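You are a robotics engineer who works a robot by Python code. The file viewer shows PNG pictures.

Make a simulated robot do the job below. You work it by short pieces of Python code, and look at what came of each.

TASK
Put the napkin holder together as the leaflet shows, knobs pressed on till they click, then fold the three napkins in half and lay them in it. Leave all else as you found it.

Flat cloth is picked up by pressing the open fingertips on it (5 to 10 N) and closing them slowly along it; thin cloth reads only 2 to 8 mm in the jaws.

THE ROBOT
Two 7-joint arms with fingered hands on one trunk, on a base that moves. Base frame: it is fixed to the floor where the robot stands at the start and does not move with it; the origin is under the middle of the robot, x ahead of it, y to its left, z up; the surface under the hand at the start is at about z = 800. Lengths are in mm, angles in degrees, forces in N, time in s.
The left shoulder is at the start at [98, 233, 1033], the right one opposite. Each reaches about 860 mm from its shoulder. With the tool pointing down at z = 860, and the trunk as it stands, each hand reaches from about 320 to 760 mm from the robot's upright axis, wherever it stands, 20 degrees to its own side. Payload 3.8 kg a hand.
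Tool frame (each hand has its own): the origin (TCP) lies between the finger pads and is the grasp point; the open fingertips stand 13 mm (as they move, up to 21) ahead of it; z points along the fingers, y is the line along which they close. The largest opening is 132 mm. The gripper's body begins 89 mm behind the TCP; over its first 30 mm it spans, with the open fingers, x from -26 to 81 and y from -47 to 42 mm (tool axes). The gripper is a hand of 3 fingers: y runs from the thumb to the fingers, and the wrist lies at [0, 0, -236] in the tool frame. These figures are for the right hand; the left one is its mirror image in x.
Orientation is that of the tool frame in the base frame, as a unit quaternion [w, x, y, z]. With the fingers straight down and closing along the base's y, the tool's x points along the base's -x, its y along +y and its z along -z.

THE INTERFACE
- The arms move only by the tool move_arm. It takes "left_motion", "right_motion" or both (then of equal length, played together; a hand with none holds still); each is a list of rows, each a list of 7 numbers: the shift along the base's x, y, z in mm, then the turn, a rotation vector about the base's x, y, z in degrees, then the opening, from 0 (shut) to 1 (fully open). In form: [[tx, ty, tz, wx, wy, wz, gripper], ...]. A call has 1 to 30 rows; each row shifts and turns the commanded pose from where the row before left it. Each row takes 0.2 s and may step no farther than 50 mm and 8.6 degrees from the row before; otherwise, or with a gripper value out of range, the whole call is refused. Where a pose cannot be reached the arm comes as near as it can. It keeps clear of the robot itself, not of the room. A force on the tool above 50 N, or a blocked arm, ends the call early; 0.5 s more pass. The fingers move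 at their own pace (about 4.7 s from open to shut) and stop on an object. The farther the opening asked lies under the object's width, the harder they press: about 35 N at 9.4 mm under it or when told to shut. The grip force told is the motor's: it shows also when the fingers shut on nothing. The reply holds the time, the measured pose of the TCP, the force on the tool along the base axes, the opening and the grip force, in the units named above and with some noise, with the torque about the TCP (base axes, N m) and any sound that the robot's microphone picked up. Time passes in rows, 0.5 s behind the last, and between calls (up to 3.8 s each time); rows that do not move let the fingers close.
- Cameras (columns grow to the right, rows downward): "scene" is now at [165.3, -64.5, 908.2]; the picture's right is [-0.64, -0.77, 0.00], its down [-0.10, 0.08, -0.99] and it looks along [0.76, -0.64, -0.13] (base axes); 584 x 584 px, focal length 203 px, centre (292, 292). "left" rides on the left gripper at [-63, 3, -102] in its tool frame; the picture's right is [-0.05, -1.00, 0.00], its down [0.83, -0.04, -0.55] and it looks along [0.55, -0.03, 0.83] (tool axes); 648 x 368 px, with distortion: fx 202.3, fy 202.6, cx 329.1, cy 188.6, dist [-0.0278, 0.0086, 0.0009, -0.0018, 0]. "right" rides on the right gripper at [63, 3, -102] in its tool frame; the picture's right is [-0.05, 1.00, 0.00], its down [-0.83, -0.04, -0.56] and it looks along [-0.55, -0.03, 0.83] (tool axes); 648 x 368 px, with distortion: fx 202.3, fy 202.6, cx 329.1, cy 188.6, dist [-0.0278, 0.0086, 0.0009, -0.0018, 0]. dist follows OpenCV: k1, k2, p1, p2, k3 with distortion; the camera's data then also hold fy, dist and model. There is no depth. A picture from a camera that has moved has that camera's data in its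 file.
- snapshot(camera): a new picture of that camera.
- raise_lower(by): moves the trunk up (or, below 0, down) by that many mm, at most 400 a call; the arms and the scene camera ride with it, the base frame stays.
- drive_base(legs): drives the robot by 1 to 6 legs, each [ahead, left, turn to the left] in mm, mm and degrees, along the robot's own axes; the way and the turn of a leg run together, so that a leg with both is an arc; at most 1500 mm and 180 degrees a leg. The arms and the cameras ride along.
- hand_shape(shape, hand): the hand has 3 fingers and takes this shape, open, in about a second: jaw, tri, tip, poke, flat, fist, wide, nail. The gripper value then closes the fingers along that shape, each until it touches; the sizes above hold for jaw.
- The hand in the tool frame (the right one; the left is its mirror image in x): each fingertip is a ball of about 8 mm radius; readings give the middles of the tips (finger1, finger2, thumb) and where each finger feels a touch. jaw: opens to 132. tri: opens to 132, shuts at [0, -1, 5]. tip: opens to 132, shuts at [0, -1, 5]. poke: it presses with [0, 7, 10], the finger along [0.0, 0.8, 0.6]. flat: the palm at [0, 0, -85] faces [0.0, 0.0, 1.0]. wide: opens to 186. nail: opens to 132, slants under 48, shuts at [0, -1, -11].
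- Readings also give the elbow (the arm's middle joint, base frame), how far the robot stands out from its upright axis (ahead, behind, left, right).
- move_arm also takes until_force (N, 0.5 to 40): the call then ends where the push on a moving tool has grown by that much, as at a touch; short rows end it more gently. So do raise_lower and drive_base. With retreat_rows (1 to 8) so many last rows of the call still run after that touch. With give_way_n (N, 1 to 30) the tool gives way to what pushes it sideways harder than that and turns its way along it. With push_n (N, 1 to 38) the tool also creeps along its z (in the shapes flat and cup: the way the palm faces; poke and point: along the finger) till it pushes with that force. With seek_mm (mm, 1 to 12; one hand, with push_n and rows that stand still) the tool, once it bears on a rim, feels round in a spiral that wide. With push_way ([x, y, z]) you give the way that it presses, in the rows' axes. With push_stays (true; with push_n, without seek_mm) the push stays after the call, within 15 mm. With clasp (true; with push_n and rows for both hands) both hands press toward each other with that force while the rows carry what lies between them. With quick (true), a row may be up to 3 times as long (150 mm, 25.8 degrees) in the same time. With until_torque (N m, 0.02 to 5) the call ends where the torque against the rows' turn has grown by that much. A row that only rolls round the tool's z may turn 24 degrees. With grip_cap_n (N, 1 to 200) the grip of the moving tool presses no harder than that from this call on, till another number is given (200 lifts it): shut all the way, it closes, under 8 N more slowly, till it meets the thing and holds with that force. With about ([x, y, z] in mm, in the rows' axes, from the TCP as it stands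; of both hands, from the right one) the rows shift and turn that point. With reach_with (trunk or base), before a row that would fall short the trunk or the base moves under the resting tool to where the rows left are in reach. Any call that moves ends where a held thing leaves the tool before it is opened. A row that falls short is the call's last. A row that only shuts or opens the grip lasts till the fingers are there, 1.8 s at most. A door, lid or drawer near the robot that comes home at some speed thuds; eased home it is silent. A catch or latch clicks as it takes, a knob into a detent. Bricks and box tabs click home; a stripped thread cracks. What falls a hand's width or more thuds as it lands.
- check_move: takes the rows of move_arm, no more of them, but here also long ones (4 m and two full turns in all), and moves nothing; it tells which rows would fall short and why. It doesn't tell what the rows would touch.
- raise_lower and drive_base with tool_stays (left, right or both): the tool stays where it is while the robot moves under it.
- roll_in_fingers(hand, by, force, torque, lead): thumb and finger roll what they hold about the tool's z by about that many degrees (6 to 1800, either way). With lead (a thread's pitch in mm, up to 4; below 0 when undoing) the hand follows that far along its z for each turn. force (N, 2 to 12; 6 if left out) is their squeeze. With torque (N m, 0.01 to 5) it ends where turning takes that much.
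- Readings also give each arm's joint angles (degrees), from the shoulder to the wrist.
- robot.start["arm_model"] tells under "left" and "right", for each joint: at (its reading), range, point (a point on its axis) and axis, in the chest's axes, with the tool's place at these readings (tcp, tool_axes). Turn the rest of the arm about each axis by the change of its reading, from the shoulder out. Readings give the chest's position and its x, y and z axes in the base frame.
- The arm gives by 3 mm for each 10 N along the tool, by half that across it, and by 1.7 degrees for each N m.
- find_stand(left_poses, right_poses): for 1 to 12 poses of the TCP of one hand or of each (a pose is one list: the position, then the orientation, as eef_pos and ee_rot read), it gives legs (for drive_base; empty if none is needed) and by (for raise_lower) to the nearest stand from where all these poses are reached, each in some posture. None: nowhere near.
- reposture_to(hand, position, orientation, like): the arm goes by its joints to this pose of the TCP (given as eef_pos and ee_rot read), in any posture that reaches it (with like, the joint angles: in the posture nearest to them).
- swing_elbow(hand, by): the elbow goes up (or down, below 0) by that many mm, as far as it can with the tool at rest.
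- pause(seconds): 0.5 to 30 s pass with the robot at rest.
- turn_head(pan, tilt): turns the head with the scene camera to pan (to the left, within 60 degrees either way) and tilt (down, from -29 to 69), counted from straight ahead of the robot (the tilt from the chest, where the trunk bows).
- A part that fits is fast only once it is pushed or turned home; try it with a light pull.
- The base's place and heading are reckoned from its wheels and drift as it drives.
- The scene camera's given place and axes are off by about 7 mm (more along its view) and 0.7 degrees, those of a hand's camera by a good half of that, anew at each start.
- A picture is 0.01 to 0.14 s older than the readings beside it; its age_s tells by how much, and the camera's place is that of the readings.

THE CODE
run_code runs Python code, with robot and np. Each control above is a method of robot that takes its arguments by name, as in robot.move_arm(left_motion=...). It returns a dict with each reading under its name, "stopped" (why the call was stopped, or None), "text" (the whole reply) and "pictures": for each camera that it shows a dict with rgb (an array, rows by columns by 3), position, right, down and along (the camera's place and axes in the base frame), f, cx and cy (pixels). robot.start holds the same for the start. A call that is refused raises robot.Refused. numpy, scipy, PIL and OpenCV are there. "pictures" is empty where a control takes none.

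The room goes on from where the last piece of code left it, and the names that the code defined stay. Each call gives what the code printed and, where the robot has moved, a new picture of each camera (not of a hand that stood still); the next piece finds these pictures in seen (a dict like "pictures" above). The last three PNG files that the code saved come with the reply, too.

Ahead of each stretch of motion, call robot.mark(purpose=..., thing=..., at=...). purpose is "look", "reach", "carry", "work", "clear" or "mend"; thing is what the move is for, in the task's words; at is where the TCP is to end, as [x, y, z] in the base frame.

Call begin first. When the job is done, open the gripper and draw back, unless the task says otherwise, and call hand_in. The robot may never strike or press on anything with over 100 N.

Request:
begin()

```text
The code runs in /workdir/runs/start0.
time_s: 0.0
left_eef_pos: [516.8, -25.9, 966.5]
left_ee_rot: [0.001, -0.005, 1.0, -0.003]
left_contact_force: [0.0, 0.0, 0.0]
left_torque: [0.0, 0.0, 0.0]
left_grip_width: 131.9
left_grasp_force: 0.1
left_shape: jaw
left_fingertips: [[-12.2, 73.5, 4.8], [11.3, 74.9, 4.8], [-0.9, -75.4, 4.3]]
left_joint angles: [134.3, 36.6, -68.9, 78.0, -76.3, 103.2, -15.8]
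left_elbow: [407.9, 242.9, 1126.1]
right_eef_pos: [383.5, -412.0, 1014.1]
right_ee_rot: [0.003, 0.0, 1.0, -0.001]
right_contact_force: [0.0, 0.0, 0.0]
right_torque: [0.0, 0.0, 0.0]
right_grip_width: 131.9
right_grasp_force: 0.1
right_shape: jaw
right_fingertips: [[12.0, 73.5, 4.6], [-11.5, 74.3, 5.2], [-0.3, -75.3, 3.9]]
right_joint angles: [22.8, 108.3, 41.8, 105.0, -64.3, 115.0, 124.7]
right_elbow: [149.8, -540.0, 1111.9]
trunk travel left (down, up): [-322.0, 159.0]
robot x, y, heading: [-0.3, -2.5, 0.2]
stands out: [600.0, 280.0, 310.0, 610.0]
chest position: [51.6, -0.1, 1022.2]
chest axes: [[0.856, 0.0, -0.5169], [0.0, 1.0, 0.0], [0.5169, 0.0, 0.856]]
head pan, tilt: [-39.9, 7.3]
at 0 s; pictures: scene, right, left
```

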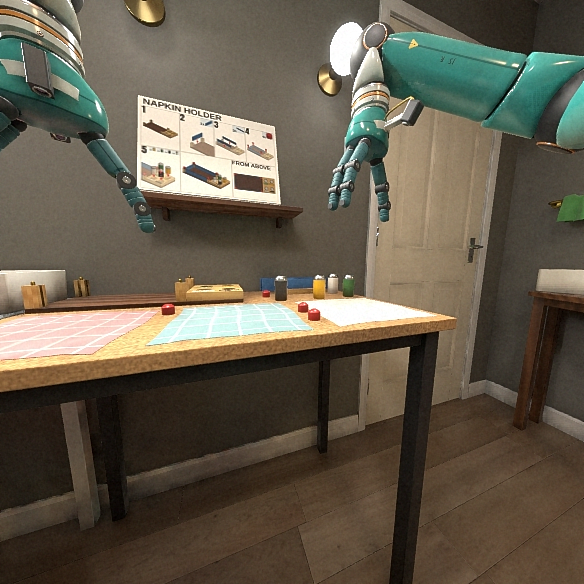

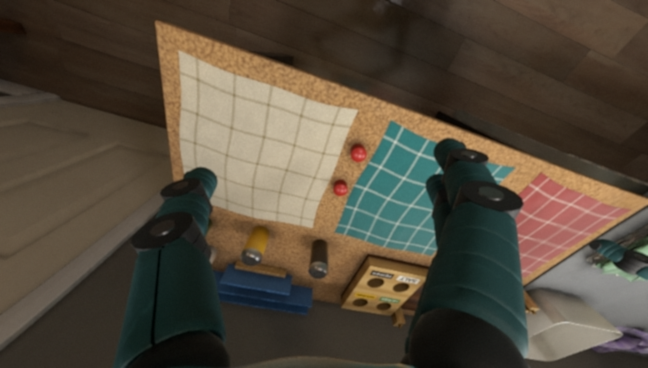

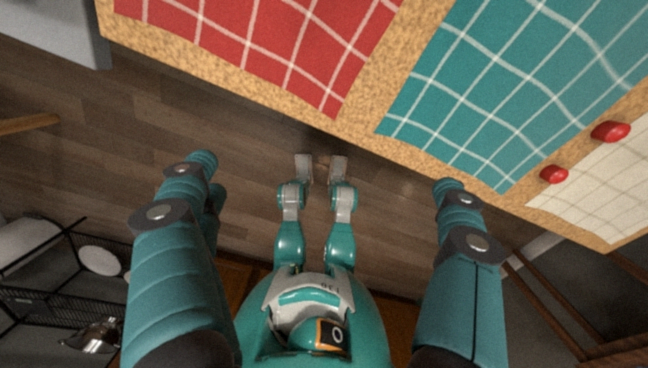

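```python
from PIL import Image
import os, json
print(os.getcwd(), os.listdir('.'))
st=robot.start
for k,v in st.items():
    if k not in('pictures',): print(k, v)
for c,p in st['pictures'].items():
    print(c,{k:v for k,v in p.items() if k!='rgb'})
def crop(p,box,s,name):
    im=Image.fromarray(p['rgb'] if isinstance(p,dict) else p).crop(box)
    im=im.resize((int(im.width*s),int(im.height*s)),Image.LANCZOS); im.save(name)
crop(st['pictures']['scene'],(125,85,305,225),7,'a.png')
crop(st['pictures']['scene'],(0,250,460,390),3.5,'b.png')
```

```text
/workdir/runs/start0 ['now.json', '.link', '.new', '.mark', '.shown', 'printed.txt', 'pics']
stopped None
text time_s: 0.0
left_eef_pos: [516.8, -25.9, 966.5]
left_ee_rot: [0.001, -0.005, 1.0, -0.003]
left_contact_force: [0.0, 0.0, 0.0]
left_torque: [0.0, 0.0, 0.0]
left_grip_width: 131.9
left_grasp_force: 0.1
left_shape: jaw
left_fingertips: [[-12.2, 73.5, 4.8], [11.3, 74.9, 4.8], [-0.9, -75.4, 4.3]]
left_joint angles: [134.3, 36.6, -68.9, 78.0, -76.3, 103.2, -15.8]
left_elbow: [407.9, 242.9, 1126.1]
right_eef_pos: [383.5, -412.0, 1014.1]
right_ee_rot: [0.003, 0.0, 1.0, -0.001]
right_contact_force: [0.0, 0.0, 0.0]
right_torque: [0.0, 0.0, 0.0]
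right_grip_width: 131.9
right_grasp_force: 0.1
right_shape: jaw
right_fingertips: [[12.0, 73.5, 4.6], [-11.5, 74.3, 5.2], [-0.3, -75.3, 3.9]]
right_joint angles: [22.8, 108.3, 41.8, 105.0, -64.3, 115.0, 124.7]
right_elbow: [149.8, -540.0, 1111.9]
trunk travel left (down, up): [-322.0, 159.0]
robot x, y, heading: [-0.3, -2.5, 0.2]
stands out: [600.0, 280.0, 310.0, 610.0]
chest position: [51.6, -0.1, 1022.2]
chest axes: [[0.856, 0.0, -0.5169], [0.0, 1.0, 0.0], [0.5169, 0.0, 0.856]]
head pan, tilt: [-39.9, 7.3]
time_s 0.0
left_eef_pos [516.8, -25.9, 966.5]
left_ee_rot [0.001, -0.005, 1.0, -0.003]
left_contact_force [0.0, 0.0, 0.0]
left_torque [0.0, 0.0, 0.0]
left_grip_width 131.9
left_grasp_force 0.1
left_shape jaw
left_fingertips [[-12.2, 73.5, 4.8], [11.3, 74.9, 4.8], [-0.9, -75.4, 4.3]]
left_joint angles [134.3, 36.6, -68.9, 78.0, -76.3, 103.2, -15.8]
left_elbow [407.9, 242.9, 1126.1]
right_eef_pos [383.5, -412.0, 1014.1]
right_ee_rot [0.003, 0.0, 1.0, -0.001]
right_contact_force [0.0, 0.0, 0.0]
right_torque [0.0, 0.0, 0.0]
right_grip_width 131.9
right_grasp_force 0.1
right_shape jaw
right_fingertips [[12.0, 73.5, 4.6], [-11.5, 74.3, 5.2], [-0.3, -75.3, 3.9]]
right_joint angles [22.8, 108.3, 41.8, 105.0, -64.3, 115.0, 124.7]
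right_elbow [149.8, -540.0, 1111.9]
trunk travel left (down, up) [-322.0, 159.0]
robot x, y, heading [-0.3, -2.5, 0.2]
stands out [600.0, 280.0, 310.0, 610.0]
chest position [51.6, -0.1, 1022.2]
chest axes [[0.856, 0.0, -0.5169], [0.0, 1.0, 0.0], [0.5169, 0.0, 0.856]]
head pan, tilt [-39.9, 7.3]
arm_model {'left': {'at': [134.31, 36.62, -68.91, 77.95, -76.33, 103.22, -15.8], 'range': [[-66.0, 170.0], [-23.0, 147.0], [-147.0, 147.0], [2.0, 144.0], [-164.0, 164.0], [-115.0, 115.0], [-172.0, 172.0]], 'point': [[20.0, 173.9, 0.0], [34.6, 232.7, 33.1], [99.9, 244.6, 103.5], [251.3, 243.3, 273.4], [281.7, 164.1, 325.7], [304.4, -24.8, 394.7], [332.9, -25.1, 347.6]], 'axis': [[0.0, -0.9553, -0.2955], [-0.6986, -0.2115, 0.6836], [-0.6748, -0.1231, -0.7277], [0.7374, -0.1517, -0.6582], [-0.1121, 0.9335, -0.3407], [0.8215, 0.28, 0.4968], [-0.5187, 0.0049, 0.855]], 'slides': [False, False, False, False, False, False, False], 'tcp': [426.9, -26.0, 192.6], 'tool_axes': [[-0.855, -0.008, -0.5186], [-0.0043, 1.0, -0.0083], [0.5187, -0.0049, -0.855]]}, 'right': {'at': [22.76, 108.35, 41.82, 105.03, -64.34, 114.97, 124.67], 'range': [[-66.0, 170.0], [-23.0, 147.0], [-147.0, 147.0], [2.0, 144.0], [-164.0, 164.0], [-115.0, 115.0], [-172.0, 172.0]], 'point': [[20.0, -173.9, 0.0], [27.9, -242.4, 1.5], [27.1, -334.3, 31.8], [38.1, -540.3, 127.9], [80.8, -516.1, 214.7], [165.1, -411.6, 366.1], [193.8, -411.7, 319.2]], 'axis': [[0.0, -0.9553, 0.2955], [-0.9221, -0.1143, -0.3696], [-0.0078, -0.9496, 0.3133], [-0.9031, 0.1412, 0.4055], [0.4166, 0.5165, 0.7481], [-0.4847, 0.8224, -0.2978], [0.5214, -0.0017, -0.8533]], 'slides': [False, False, False, False, False, False, False], 'tcp': [288.4, -412.0, 164.4], 'tool_axes': [[-0.8533, -0.0001, -0.5214], [0.0008, 1.0, -0.0015], [0.5214, -0.0017, -0.8533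]]}}
scene {'position': array([165.3, -64.5, 908.2]), 'right': array([-0.6416, -0.7671,  0.    ]), 'down': array([-0.0971,  0.0812, -0.992 ]), 'along': array([ 0.7609, -0.6364, -0.1266]), 'f': 203.4, 'cx': 292.0, 'cy': 292.0, 'age_s': 0.05}
right {'position': array([ 320.2, -409.1, 1115.2]), 'right': array([ 0.0523,  0.9987, -0.0016]), 'down': array([ 0.8288, -0.0425,  0.558 ]), 'along': array([ 0.5572, -0.0305, -0.8299]), 'f': 202.3, 'cx': 329.1, 'cy': 188.6, 'fy': 202.6, 'dist': array([-0.0278,  0.0086,  0.0009, -0.0018,  0.    ]), 'model': 'radial', 'age_s': 0.033}
left {'position': array([ 579.4,  -22.5, 1068.7]), 'right': array([ 0.0593, -0.9982,  0.0051]), 'down': array([-0.8303, -0.0465,  0.5554]), 'along': array([-0.5542, -0.0372, -0.8316]), 'f': 202.3, 'cx': 329.1, 'cy': 188.6, 'fy': 202.6, 'dist': array([-0.0278,  0.0086,  0.0009, -0.0018,  0.    ]), 'model': 'radial', 'age_s': 0.031}
at 0 s; pictures: a.png, b.png
```

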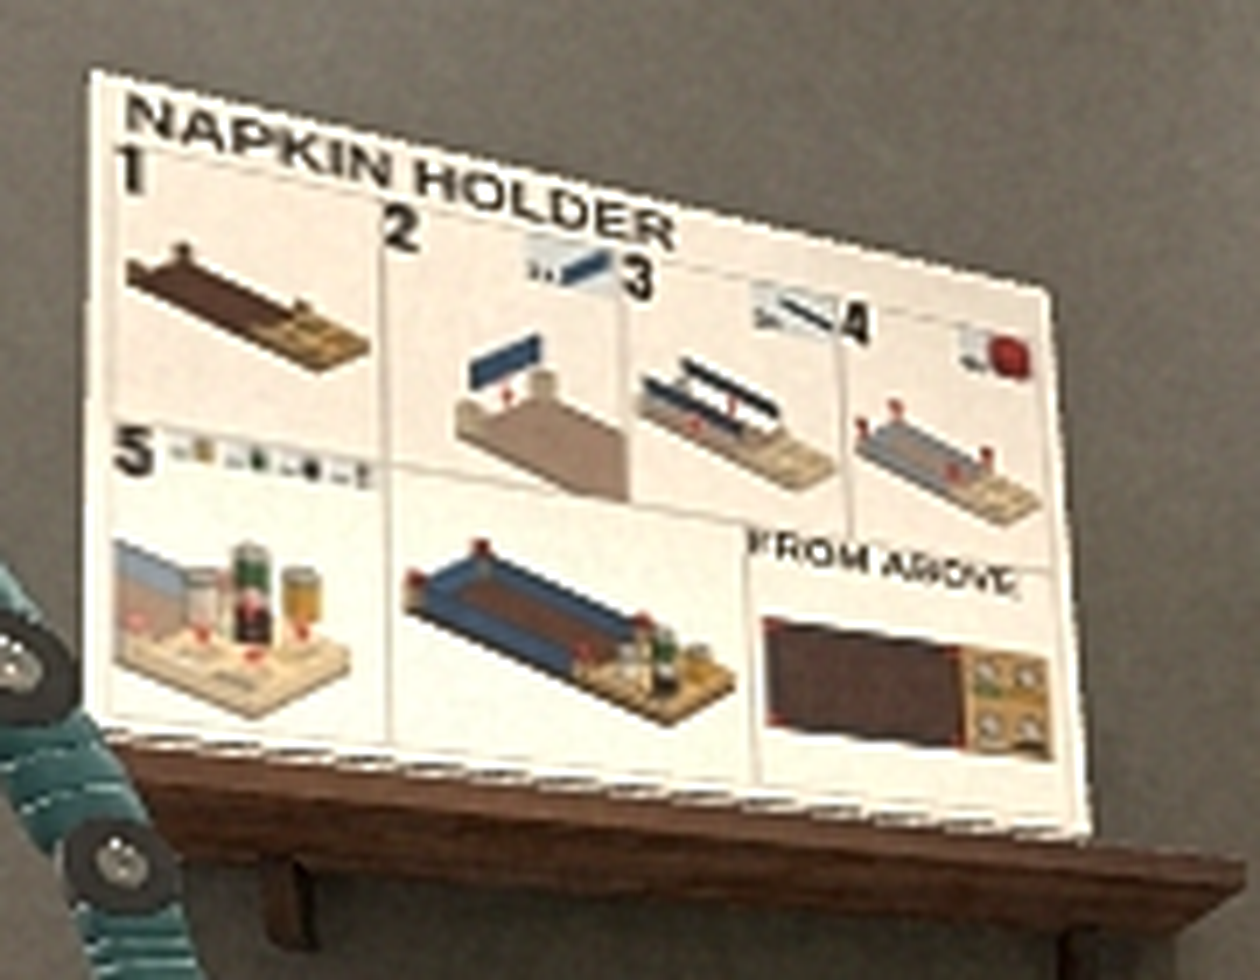

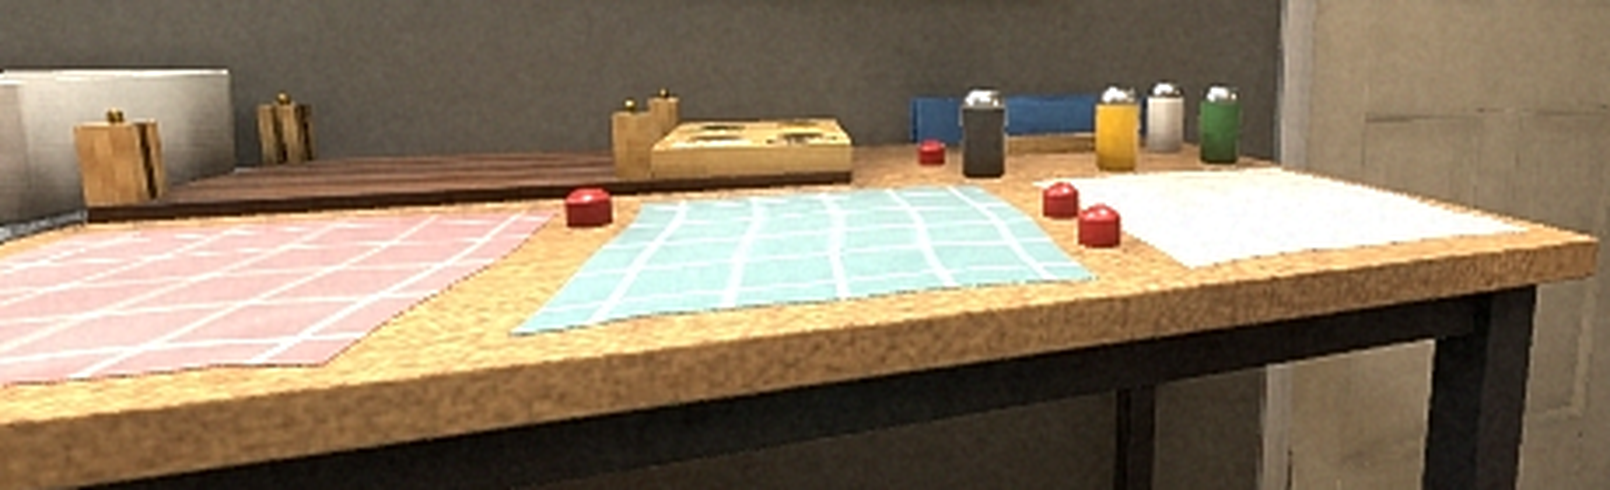

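```python
import cv2
from scipy.spatial.transform import Rotation as Rot
def Kd(p):
    K=np.array([[p['f'],0,p['cx']],[0,p.get('fy',p['f']),p['cy']],[0,0,1.]])
    d=np.array(p.get('dist',np.zeros(5)),float)
    return K,d
def Rc(p): return np.array([p['right'],p['down'],p['along']],float)
def proj(p,P):
    P=np.asarray(P,float); sh=P.shape[:-1]
    X=(P.reshape(-1,3)-p['position'])@Rc(p).T
    K,d=Kd(p)
    z=X[:,2].copy(); bad=z<1; z[bad]=1
    x=X[:,0]/z;y=X[:,1]/z;r2=x*x+y*y
    k=1+d[0]*r2+d[1]*r2*r2+d[4]*r2**3
    xd=x*k+2*d[2]*x*y+d[3]*(r2+2*x*x); yd=y*k+d[2]*(r2+2*y*y)+2*d[3]*x*y
    uv=np.stack([K[0,0]*xd+K[0,2],K[1,1]*yd+K[1,2]],1)
    uv[bad|(r2>6)]=-1e4
    return uv.reshape(*sh,2)
def ray(p,uv):
    K,d=Kd(p)
    n=cv2.undistortPointsIter(np.array(uv,float).reshape(-1,1,2),K,d,None,None,(3,50,1e-9)).reshape(-1,2) if hasattr(cv2,'undistortPointsIter') else cv2.undistortPoints(np.array(uv,float).reshape(-1,1,2),K,d).reshape(-1,2)
    r=np.c_[n,np.ones(len(n))]@Rc(p)
    return r/np.linalg.norm(r,axis=1,keepdims=True)
def onz(p,uv,z=800):
    r=ray(p,uv); t=(z-p['position'][2])/r[:,2]
    o=p['position']+r*t[:,None]
    return o[0] if np.ndim(uv)==1 else o
def tri(obs):
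    A=np.zeros((3,3));b=np.zeros(3)
    for p,uv in obs:
        r=ray(p,uv)[0];M=np.eye(3)-np.outer(r,r);A+=M;b+=M@p['position']
    X=np.linalg.solve(A,b)
    return X,[np.round(proj(p,X)-uv,1) for p,uv in obs]
def ortho(p,xr,yr,z=800,s=1.5,name=None,grid=50):
    # image up = +x, image right = -y
    xs=np.arange(xr[1],xr[0],-1/s); ys=np.arange(yr[1],yr[0],-1/s)
    X,Y=np.meshgrid(xs,ys,indexing='ij')
    uv=proj(p,np.stack([X,Y,np.full_like(X,z)],-1)).astype(np.float32)
    im=cv2.remap(p['rgb'],uv[...,0],uv[...,1],cv2.INTER_CUBIC)
    if grid:
        for x in range(int(np.ceil(xr[0]/grid)*grid),int(xr[1])+1,grid):
            v=int((xr[1]-x)*s); cv2.line(im,(0,v),(12,v),(255,255,0),1); cv2.putText(im,str(x),(14,v+4),0,0.4,(255,255,0),1)
            for y in range(int(np.ceil(yr[0]/grid)*grid),int(yr[1])+1,grid):
                u=int((yr[1]-y)*s); cv2.drawMarker(im,(u,v),(255,255,0),0,5,1)
        for y in range(int(np.ceil(yr[0]/grid)*grid),int(yr[1])+1,grid):
            u=int((yr[1]-y)*s); cv2.putText(im,str(y),(u-14,12),0,0.4,(255,255,0),1)
    if name: Image.fromarray(im).save(name)
    return im
P0=st['pictures']
ortho(P0['right'],(200,950),(-750,350),name='a.png',s=1.2)
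ortho(P0['left'],(200,950),(-750,350),name='b.png',s=1.2)
ortho(P0['scene'],(200,950),(-750,350),name='c.png',s=1.2)
```

```text
at 0 s; pictures: a.png, b.png, c.png
```

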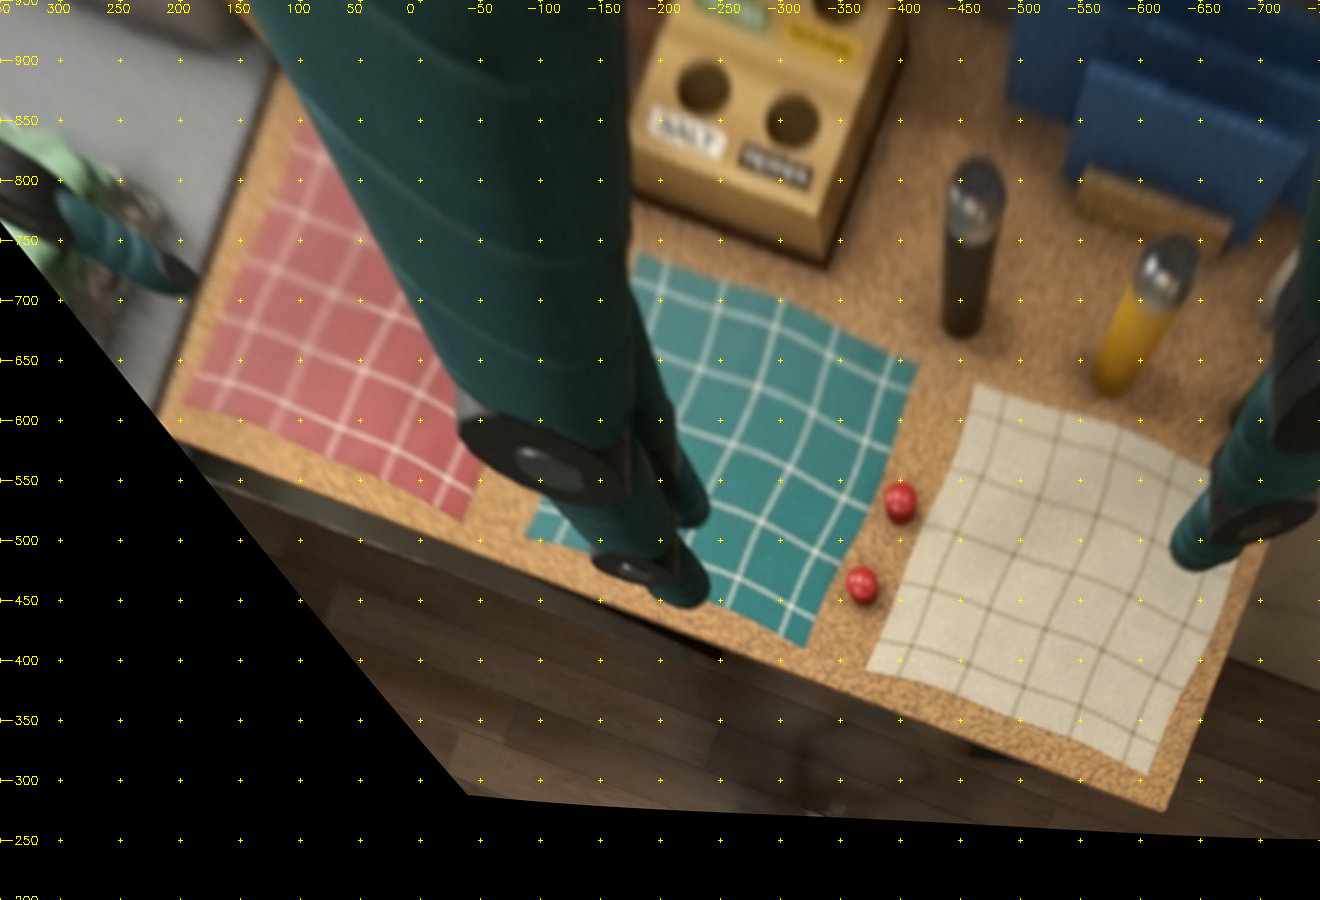

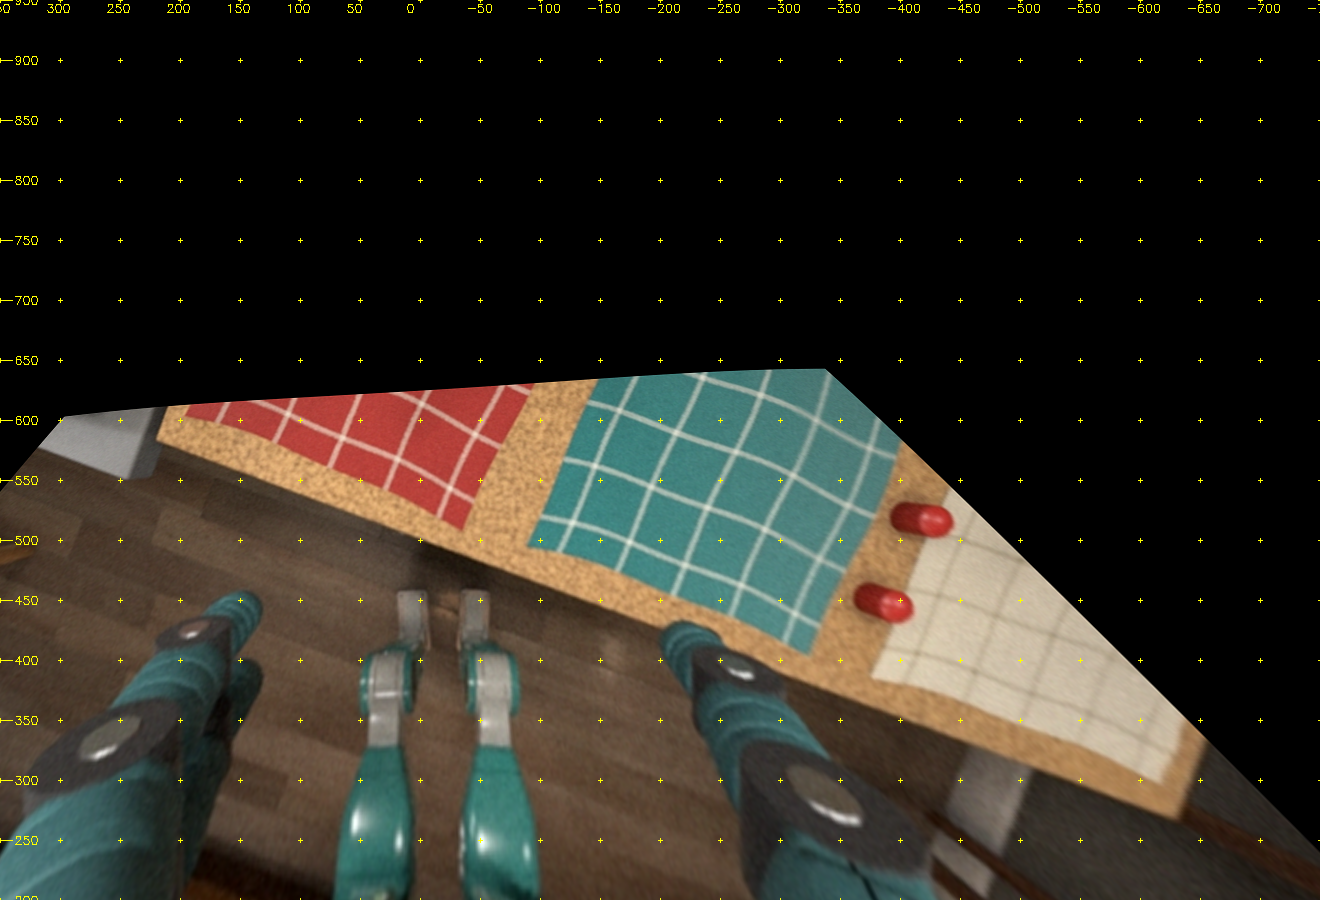

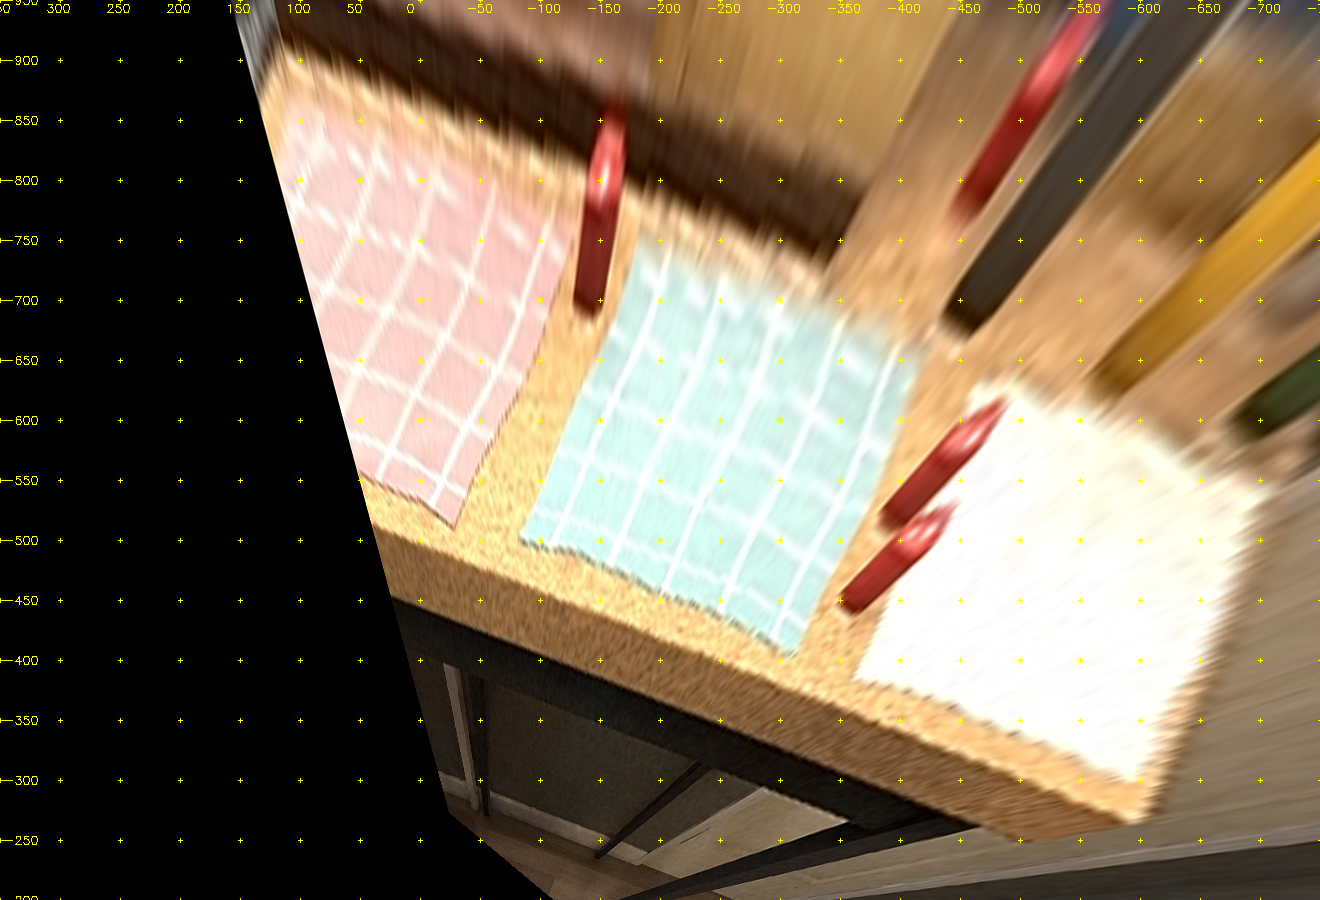

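```python
crop(P0['left'],(150,120,500,368),3.5,'a.png')
crop(P0['right'],(180,200,560,368),4,'b.png')
print(onz(P0['left'],[(303,155),(340,155),(303,183)],0))
# table frame
a=np.array([585,218.]);b=np.array([272,-622.]); d=(a-b)/np.linalg.norm(a-b); print(np.degrees(np.arctan2(d[1],d[0]))-90, np.linalg.norm(a-b))
print(os.listdir('pics'))
print([m for m in dir(robot) if not m.startswith('_')])
```

```text
[[  89.28652905   92.36083346    0.        ]
 [ 101.39782763 -118.98990425    0.        ]
 [-100.03966087   94.56450114    0.        ]]
-20.436351899484407 896.4201024073478
['001_scene.png', '001_right.png', '000_scene.png', '000_left.json', '001_right.json', '000_left.png', '000_scene.json', '000_right.png', '001_left.png', '001_left.json', '001_scene.json', '000_right.json']
['Refused', 'start']
at 0 s; pictures: a.png, b.png
```

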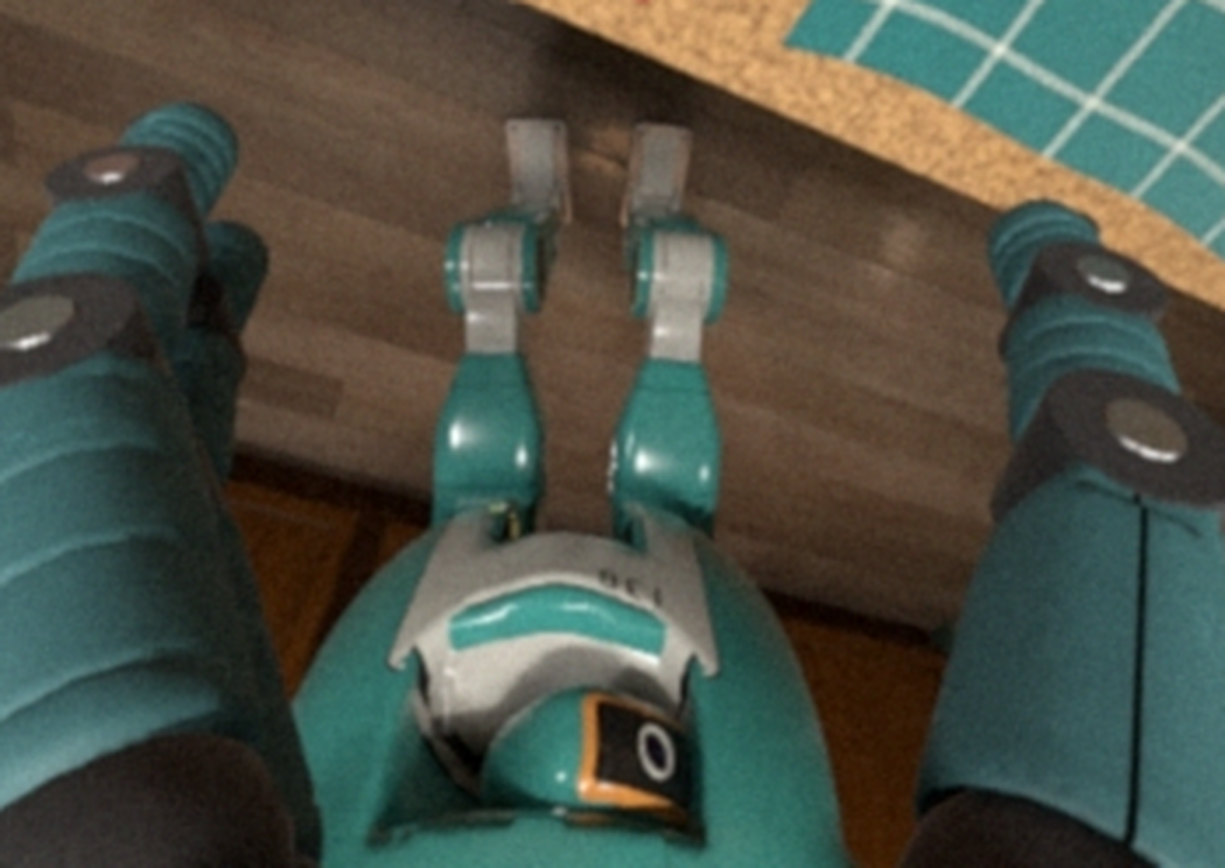

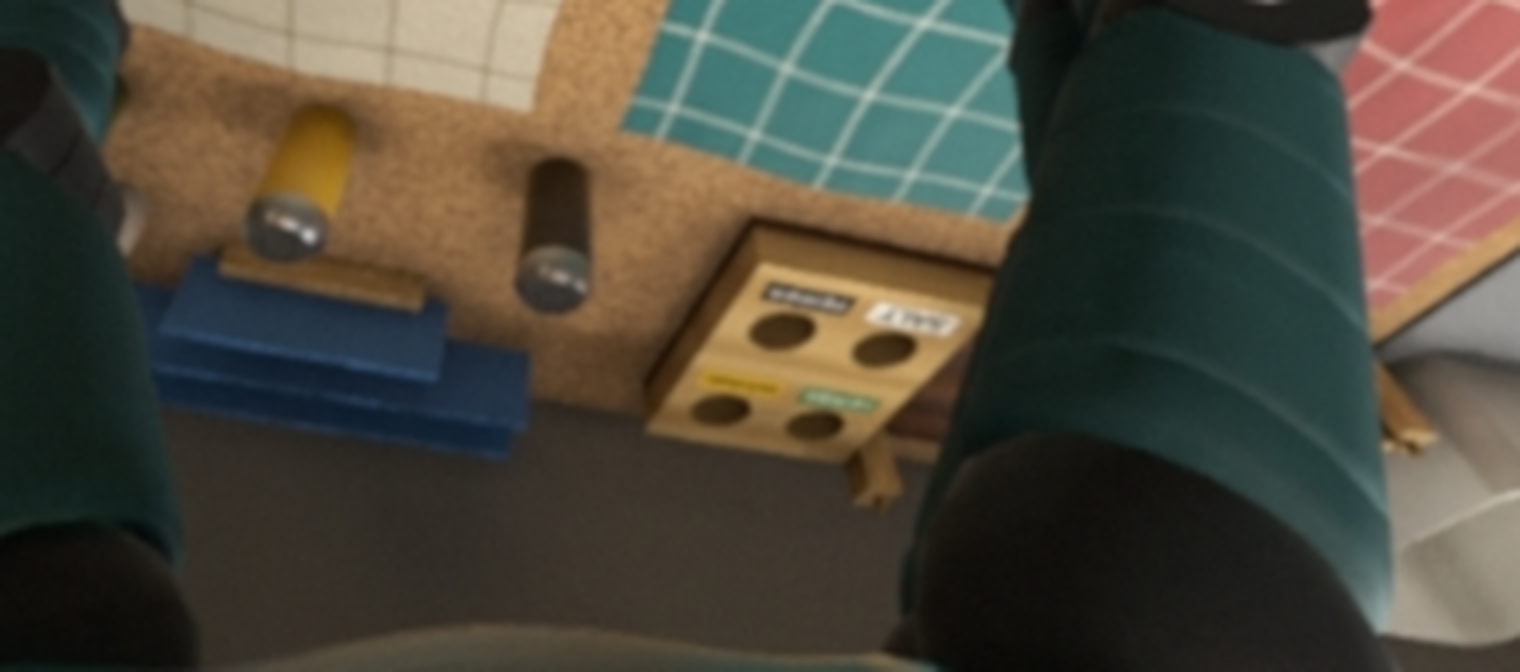

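```python
TH=np.radians(-20.44)
U=np.array([np.cos(TH),np.sin(TH),0]);V=np.array([-np.sin(TH),np.cos(TH),0]);Z=np.array([0,0,1.])
TM=np.array([U,V,Z])
def T(P): return np.round(np.asarray(P)@TM.T,1)
def B(P): return np.asarray(P,float)@TM
def onu(p,uv,u):
    r=ray(p,uv); t=(u-p['position']@U)/(r@U)
    o=p['position']+r*t[:,None]
    return o[0] if np.ndim(uv)==1 else o
print('back edge',T(onz(P0['right'],[(312.5,300.5),(340,304),(408,314)])))
print('front',T([[585,218,800],[272,-622,800]]))
S=P0['scene']
for u in (850,900,950,1000,1050):
    print(u,T(onu(S,[(125+1245/7,85+862/7),(125+1165/7,85+935/7),(125+1088/7,85+835/7),(125+1048/7,85+288/7),(125+92/7,85+72/7),(125+105/7,85+735/7)],u)).tolist())
for n,uv in dict(k1=(1100/3.5,250+246/3.5),k2=(1060/3.5,250+217/3.5),k3=(588/3.5,250+227/3.5),k4=(931/3.5,250+165/3.5),black=(983/3.5,250+177/3.5),yel=(1117/3.5,250+171/3.5),white=(1165/3.5,250+152/3.5),green=(1219/3.5,250+164/3.5),baseL=(88/3.5,250+222/3.5),baseR=(852/3.5,250+182/3.5)).items():
    print(n,T(onz(S,uv)))
crop(S,(0,260,260,330),6,'a.png');crop(S,(240,260,380,330),10,'b.png')
```

```text
back edge [[1047.7 -134.2  800. ]
 [1042.6  -48.   800. ]
 [1039.3  187.5  800. ]]
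front [[ 472.   408.6  800. ]
 [ 472.1 -487.8  800. ]]
850 [[850.0, -279.9, 1104.7], [850.0, -238.4, 1067.2], [850.0, -200.1, 1109.6], [850.0, -183.3, 1340.8], [850.0, 173.8, 1338.1], [850.0, 188.0, 1108.7]]
900 [[900.0, -300.5, 1119.3], [900.0, -255.9, 1079.0], [900.0, -214.8, 1124.6], [900.0, -196.7, 1372.9], [900.0, 186.9, 1370.1], [900.0, 202.2, 1123.6]]
950 [[950.0, -321.1, 1133.9], [950.0, -273.5, 1090.9], [950.0, -229.5, 1139.6], [950.0, -210.2, 1405.1], [950.0, 200.0, 1402.1], [950.0, 216.4, 1138.5]]
1000 [[1000.0, -341.7, 1148.5], [1000.0, -291.0, 1102.7], [1000.0, -244.1, 1154.6], [1000.0, -223.6, 1437.2], [1000.0, 213.1, 1434.0], [1000.0, 230.6, 1153.4]]
1050 [[1050.0, -362.3, 1163.1], [1050.0, -308.5, 1114.5], [1050.0, -258.8, 1169.5], [1050.0, -237.0, 1469.4], [1050.0, 226.2, 1466.0], [1050.0, 244.8, 1168.3]]
k1 [ 538.2 -177.8  800. ]
k2 [ 614.6 -184.6  800. ]
k3 [688.7 110.4 800. ]
k4 [ 872.8 -151.8  800. ]
black [ 786.8 -180.8  800. ]
yel [ 776.9 -310.3  800. ]
white [ 880.1 -423.7  800. ]
green [ 782.3 -427.8  800. ]
baseL [814.1 423.7 800. ]
baseR [799.9 -66.5 800. ]
at 0 s; pictures: a.png, b.png
```

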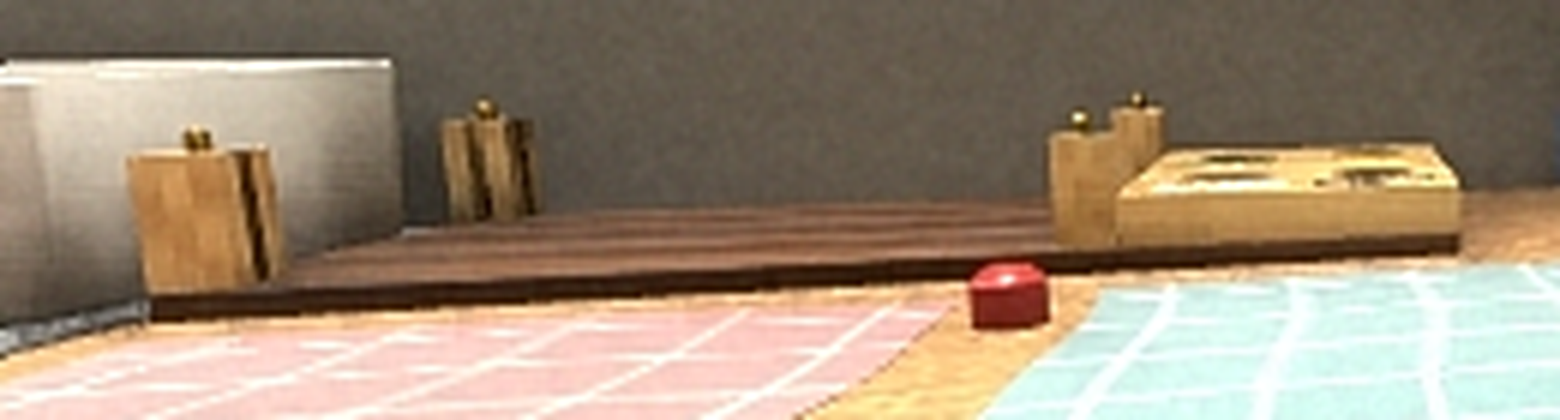

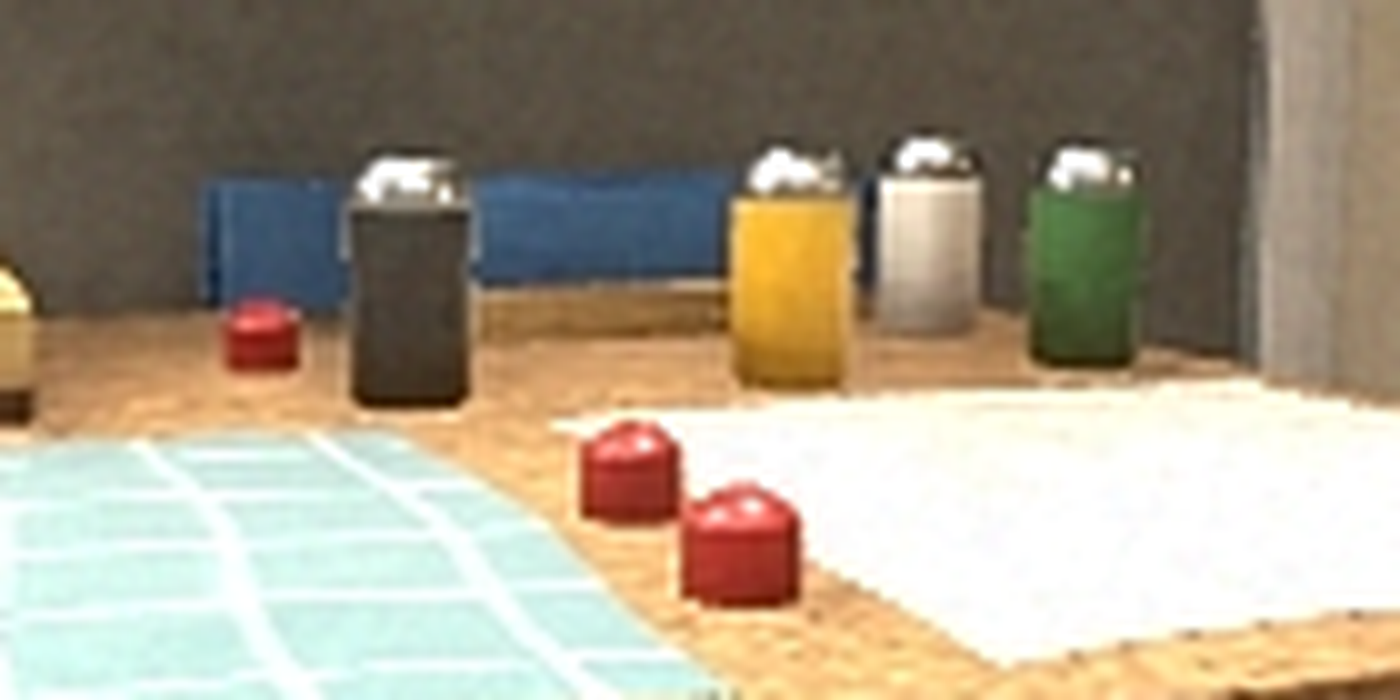

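```python
def Rtool(ydir_deg,tilt=None):
    # tool z down; tool y at angle ydir_deg from table u (ccw)
    a=TH+np.radians(ydir_deg); y=np.array([np.cos(a),np.sin(a),0]); z=-Z; x=np.cross(y,z)
    R=np.array([x,y,z]).T
    if tilt is not None: R=Rot.from_rotvec(np.radians(B(tilt))).as_matrix()@R
    return R
def quat(R):
    q=Rot.from_matrix(R).as_quat(); return [float(q[3]),float(q[0]),float(q[1]),float(q[2])]
def Rq(q): return Rot.from_quat([q[1],q[2],q[3],q[0]]).as_matrix()
def pose(p,R): return [float(x) for x in B(p)]+quat(R)
for name,kw in dict(
  a=dict(right_poses=[pose([980,-290,850],Rtool(180)),pose([980,255,900],Rtool(180))]),
  b=dict(right_poses=[pose([1000,-290,850],Rtool(180))]),
  c=dict(right_poses=[pose([1000,-290,850],Rtool(180))],left_poses=[pose([990,400,860],Rtool(0))]),
  d=dict(right_poses=[pose([1000,-290,850],Rtool(180)),pose([500,-180,810],Rtool(180))]),
  e=dict(right_poses=[pose([1100,-290,850],Rtool(180))]),
  ).items():
    try:
        r=robot.find_stand(**kw); print(name,r['text'])
    except Exception as e: print(name,e)
for z in (400,450,500): print(onz(P0['left'],[(291,186),(344,186)],z))
```

```text
a legs: [[375.0, -75.0, 0.0], [0.0, 0.0, 30.0]]
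by: 100.0
b legs: [[375.0, -150.0, 0.0]]
by: 100.0
c legs: [[375.0, -225.0, 0.0], [0.0, 0.0, -15.0]]
by: 100.0
d legs: [[75.0, -375.0, 0.0], [0.0, 0.0, 30.0]]
by: 0.0
e legs: [[375.0, -150.0, 0.0], [0.0, 0.0, 15.0]]
by: 100.0
[[ 137.67959843   98.05964287  400.        ]
 [ 149.34488103 -110.37170585  400.        ]]
[[ 170.70789225   89.04516382  450.        ]
 [ 181.50093897 -103.80136744  450.        ]]
[[203.73618607  80.03068477 500.        ]
 [213.65699692 -97.23102904 500.        ]]
at 0 s; pictures: scene
```

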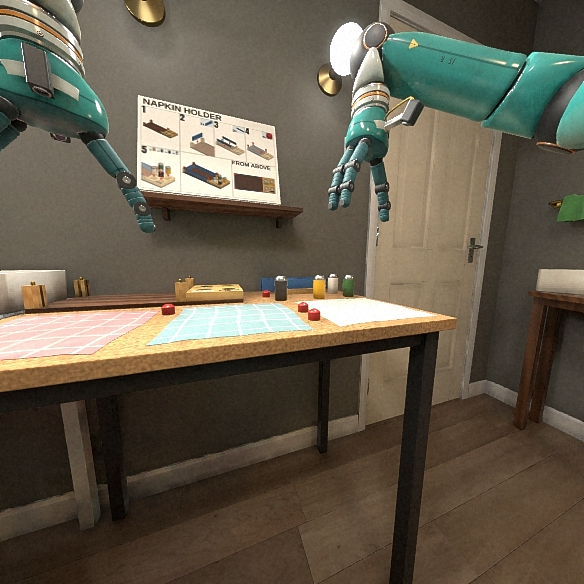

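```python
crop(S,(0,380,400,584),3.5,'a.png'); crop(S,(125,180,315,240),7,'b.png')
print(T(onz(S,[(200,477),(300,448),(30,533),(350,432)],0)))
```

```text
[[1040.2  115.8    0. ]
 [1027.5 -345.9    0. ]
 [1030.6  648.7    0. ]
 [1028.  -642.8    0. ]]
at 0 s; pictures: a.png, b.png
```

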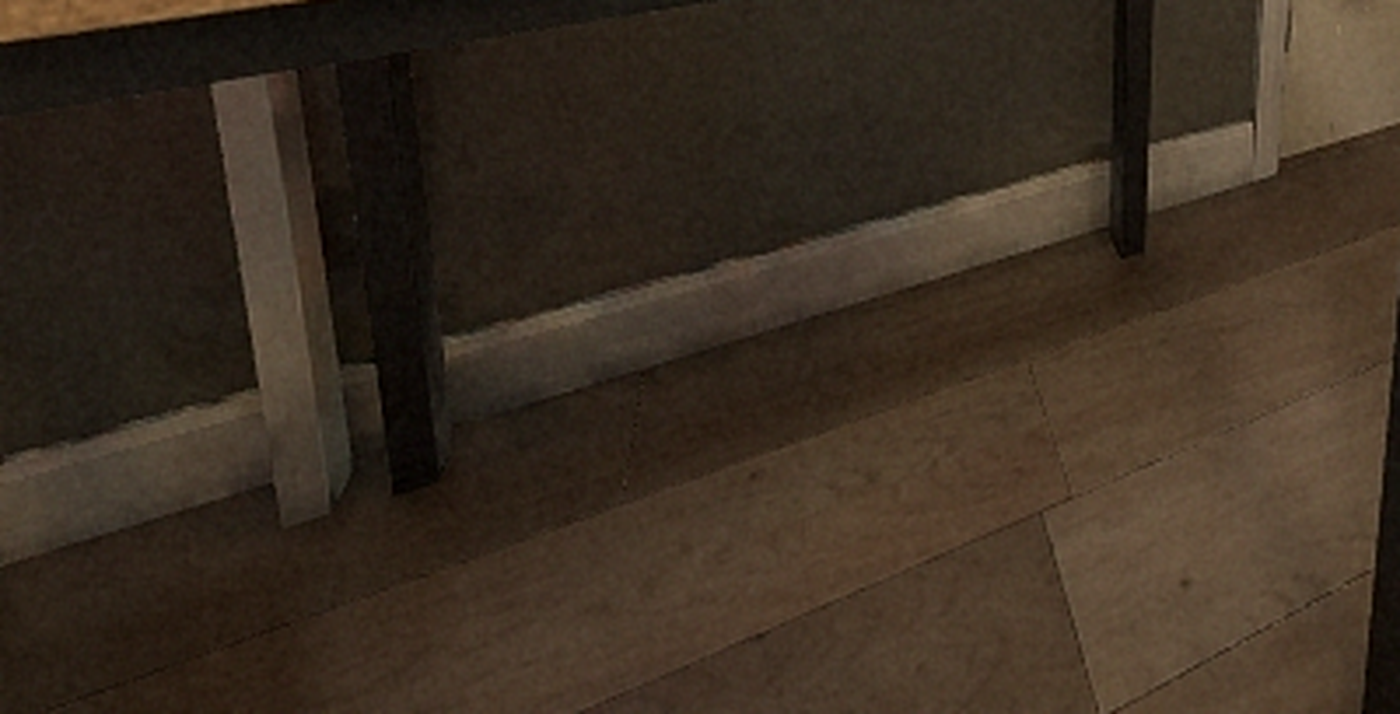

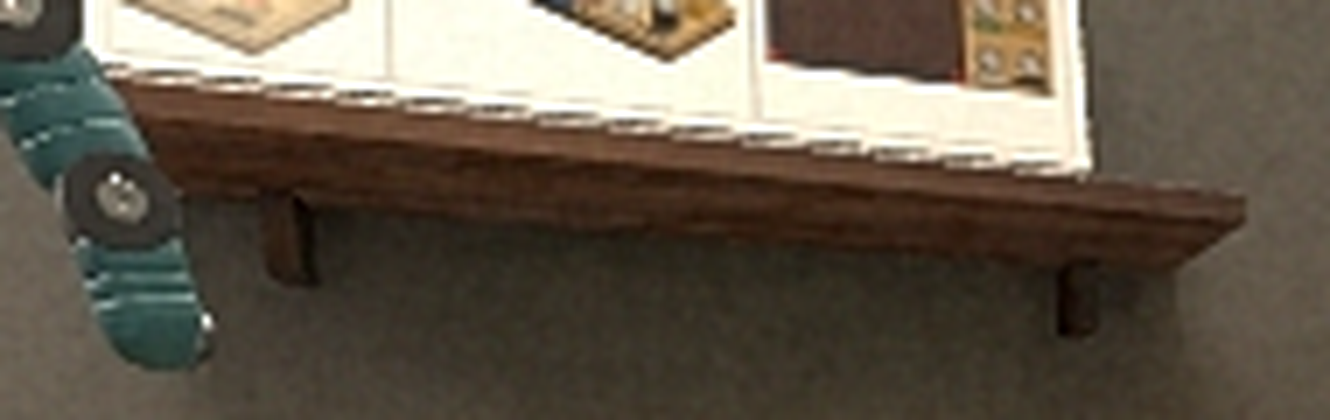

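```python
def brief(r,hands=('left','right')):
    print('t',r['time_s'],'stopped',r['stopped'], 'base',r.get('robot x, y, heading'),'chest',r.get('chest position'),'out',r.get('stands out'), 'travel',r.get('trunk travel left (down, up)'))
    for h in hands:
        if h+'_eef_pos' in r:
            print(h,'T',T(r[h+'_eef_pos']),'F',T(r[h+'_contact_force']),'tq',r[h+'_torque'],'w',r[h+'_grip_width'],'g',r[h+'_grasp_force'],'j',r[h+'_joint angles'],'el',T(r[h+'_elbow']))
    for l in r['text'].split('\n'):
        k=l.split(':')[0]
        if not any(k.endswith(s) for s in ('time_s','eef_pos','ee_rot','contact_force','torque','grip_width','grasp_force','shape','fingertips','joint angles','elbow','(down, up)','heading','stands out','chest position','chest axes','pan, tilt')): print('  >',l)
robot.mark(purpose='look',thing='napkin holder parts and leaflet',at=[384,-412,1134])
r=robot.raise_lower(by=120); brief(r)
r=robot.turn_head(pan=-20,tilt=15); brief(r); print(r['chest axes'])
last=r
P1={c:robot.snapshot(camera=c)['pictures'][c] for c in ('scene','left','right')}
print({k:v for k,v in P1['scene'].items() if k!='rgb'})
```

```text
t 2.0 stopped None base [-0.2, -2.5, 0.2] chest [14.9, -0.0, 1146.7] out [600.0, 280.0, 310.0, 570.0] travel [-442.0, 39.0]
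left T [ 494.2  156.  1084.2] F [0.6 0.  0. ] tq [0.03, 0.11, -0.01] w 131.9 g 0.1 j [119.2, 29.5, -67.4, 67.0, -79.6, 103.1, -24.0] el [ 269.2  340.3 1248. ]
right T [ 504.5 -252.2 1132.1] F [ 0.7  0.2 -0.1] tq [0.01, 0.1, 0.01] w 131.9 g 0.0 j [14.7, 129.1, 12.5, 99.2, -51.0, 91.3, 109.3] el [ 259.6 -424.2 1343.9]
t 3.2 stopped None base [-0.3, -2.5, 0.2] chest [13.8, -0.0, 1146.5] out [600.0, 280.0, 310.0, 570.0] travel [-442.0, 39.0]
left T [ 493.3  156.1 1086.1] F [ 0.1  0.  -0.1] tq [-0.01, 0.03, 0.0] w 131.9 g 0.0 j [119.3, 29.6, -67.4, 67.0, -79.6, 103.1, -24.0] el [ 269.2  340.4 1248.9]
right T [ 503.3 -252.5 1133.7] F [-0.1  0.1 -0.2] tq [-0.01, -0.01, 0.0] w 131.9 g 0.1 j [15.0, 129.0, 12.5, 99.2, -51.1, 91.4, 109.4] el [ 259.5 -424.  1343.1]
[[0.9572, 0.0, -0.2895], [0.0, 1.0, 0.0], [0.2895, 0.0, 0.9572]]
{'position': array([ 200.3,  -34.6, 1034.9]), 'right': array([-0.3417, -0.9398,  0.    ]), 'down': array([-0.2428,  0.0883, -0.9661]), 'along': array([ 0.9079, -0.3301, -0.2583]), 'f': 203.4, 'cx': 292.0, 'cy': 292.0, 'age_s': 0.047}
at 3 s; pictures: scene, right, left
```

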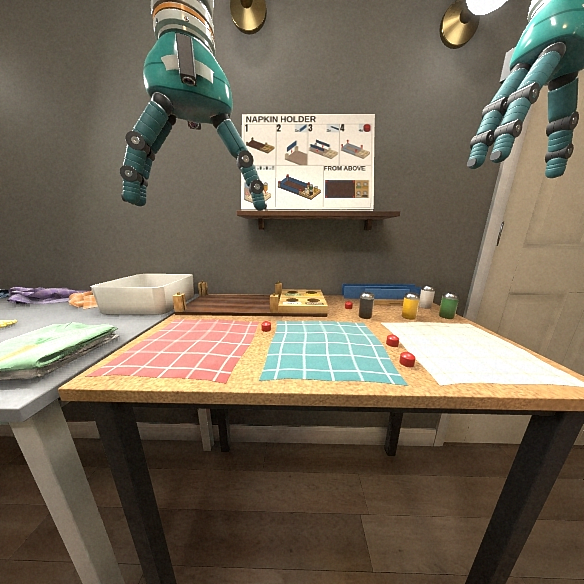

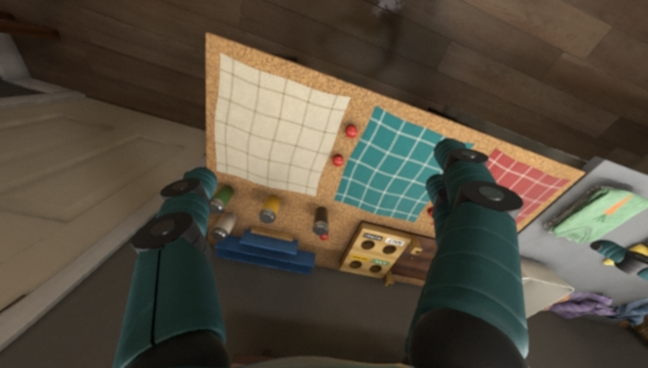

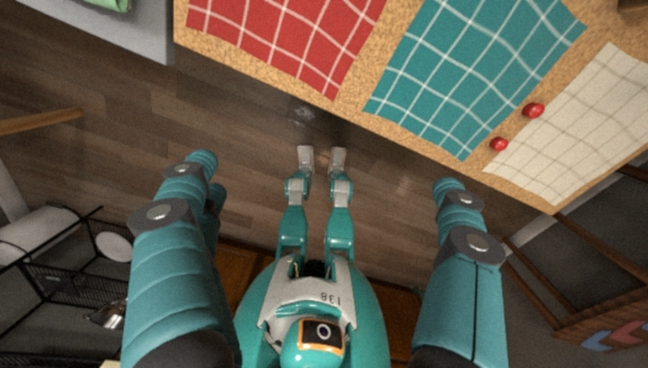

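```python
S1=P1['scene']
crop(S1,(225,105,410,240),7,'a.png'); crop(S1,(160,270,470,330),5,'b.png')
```

```text
at 3 s; pictures: a.png, b.png
```

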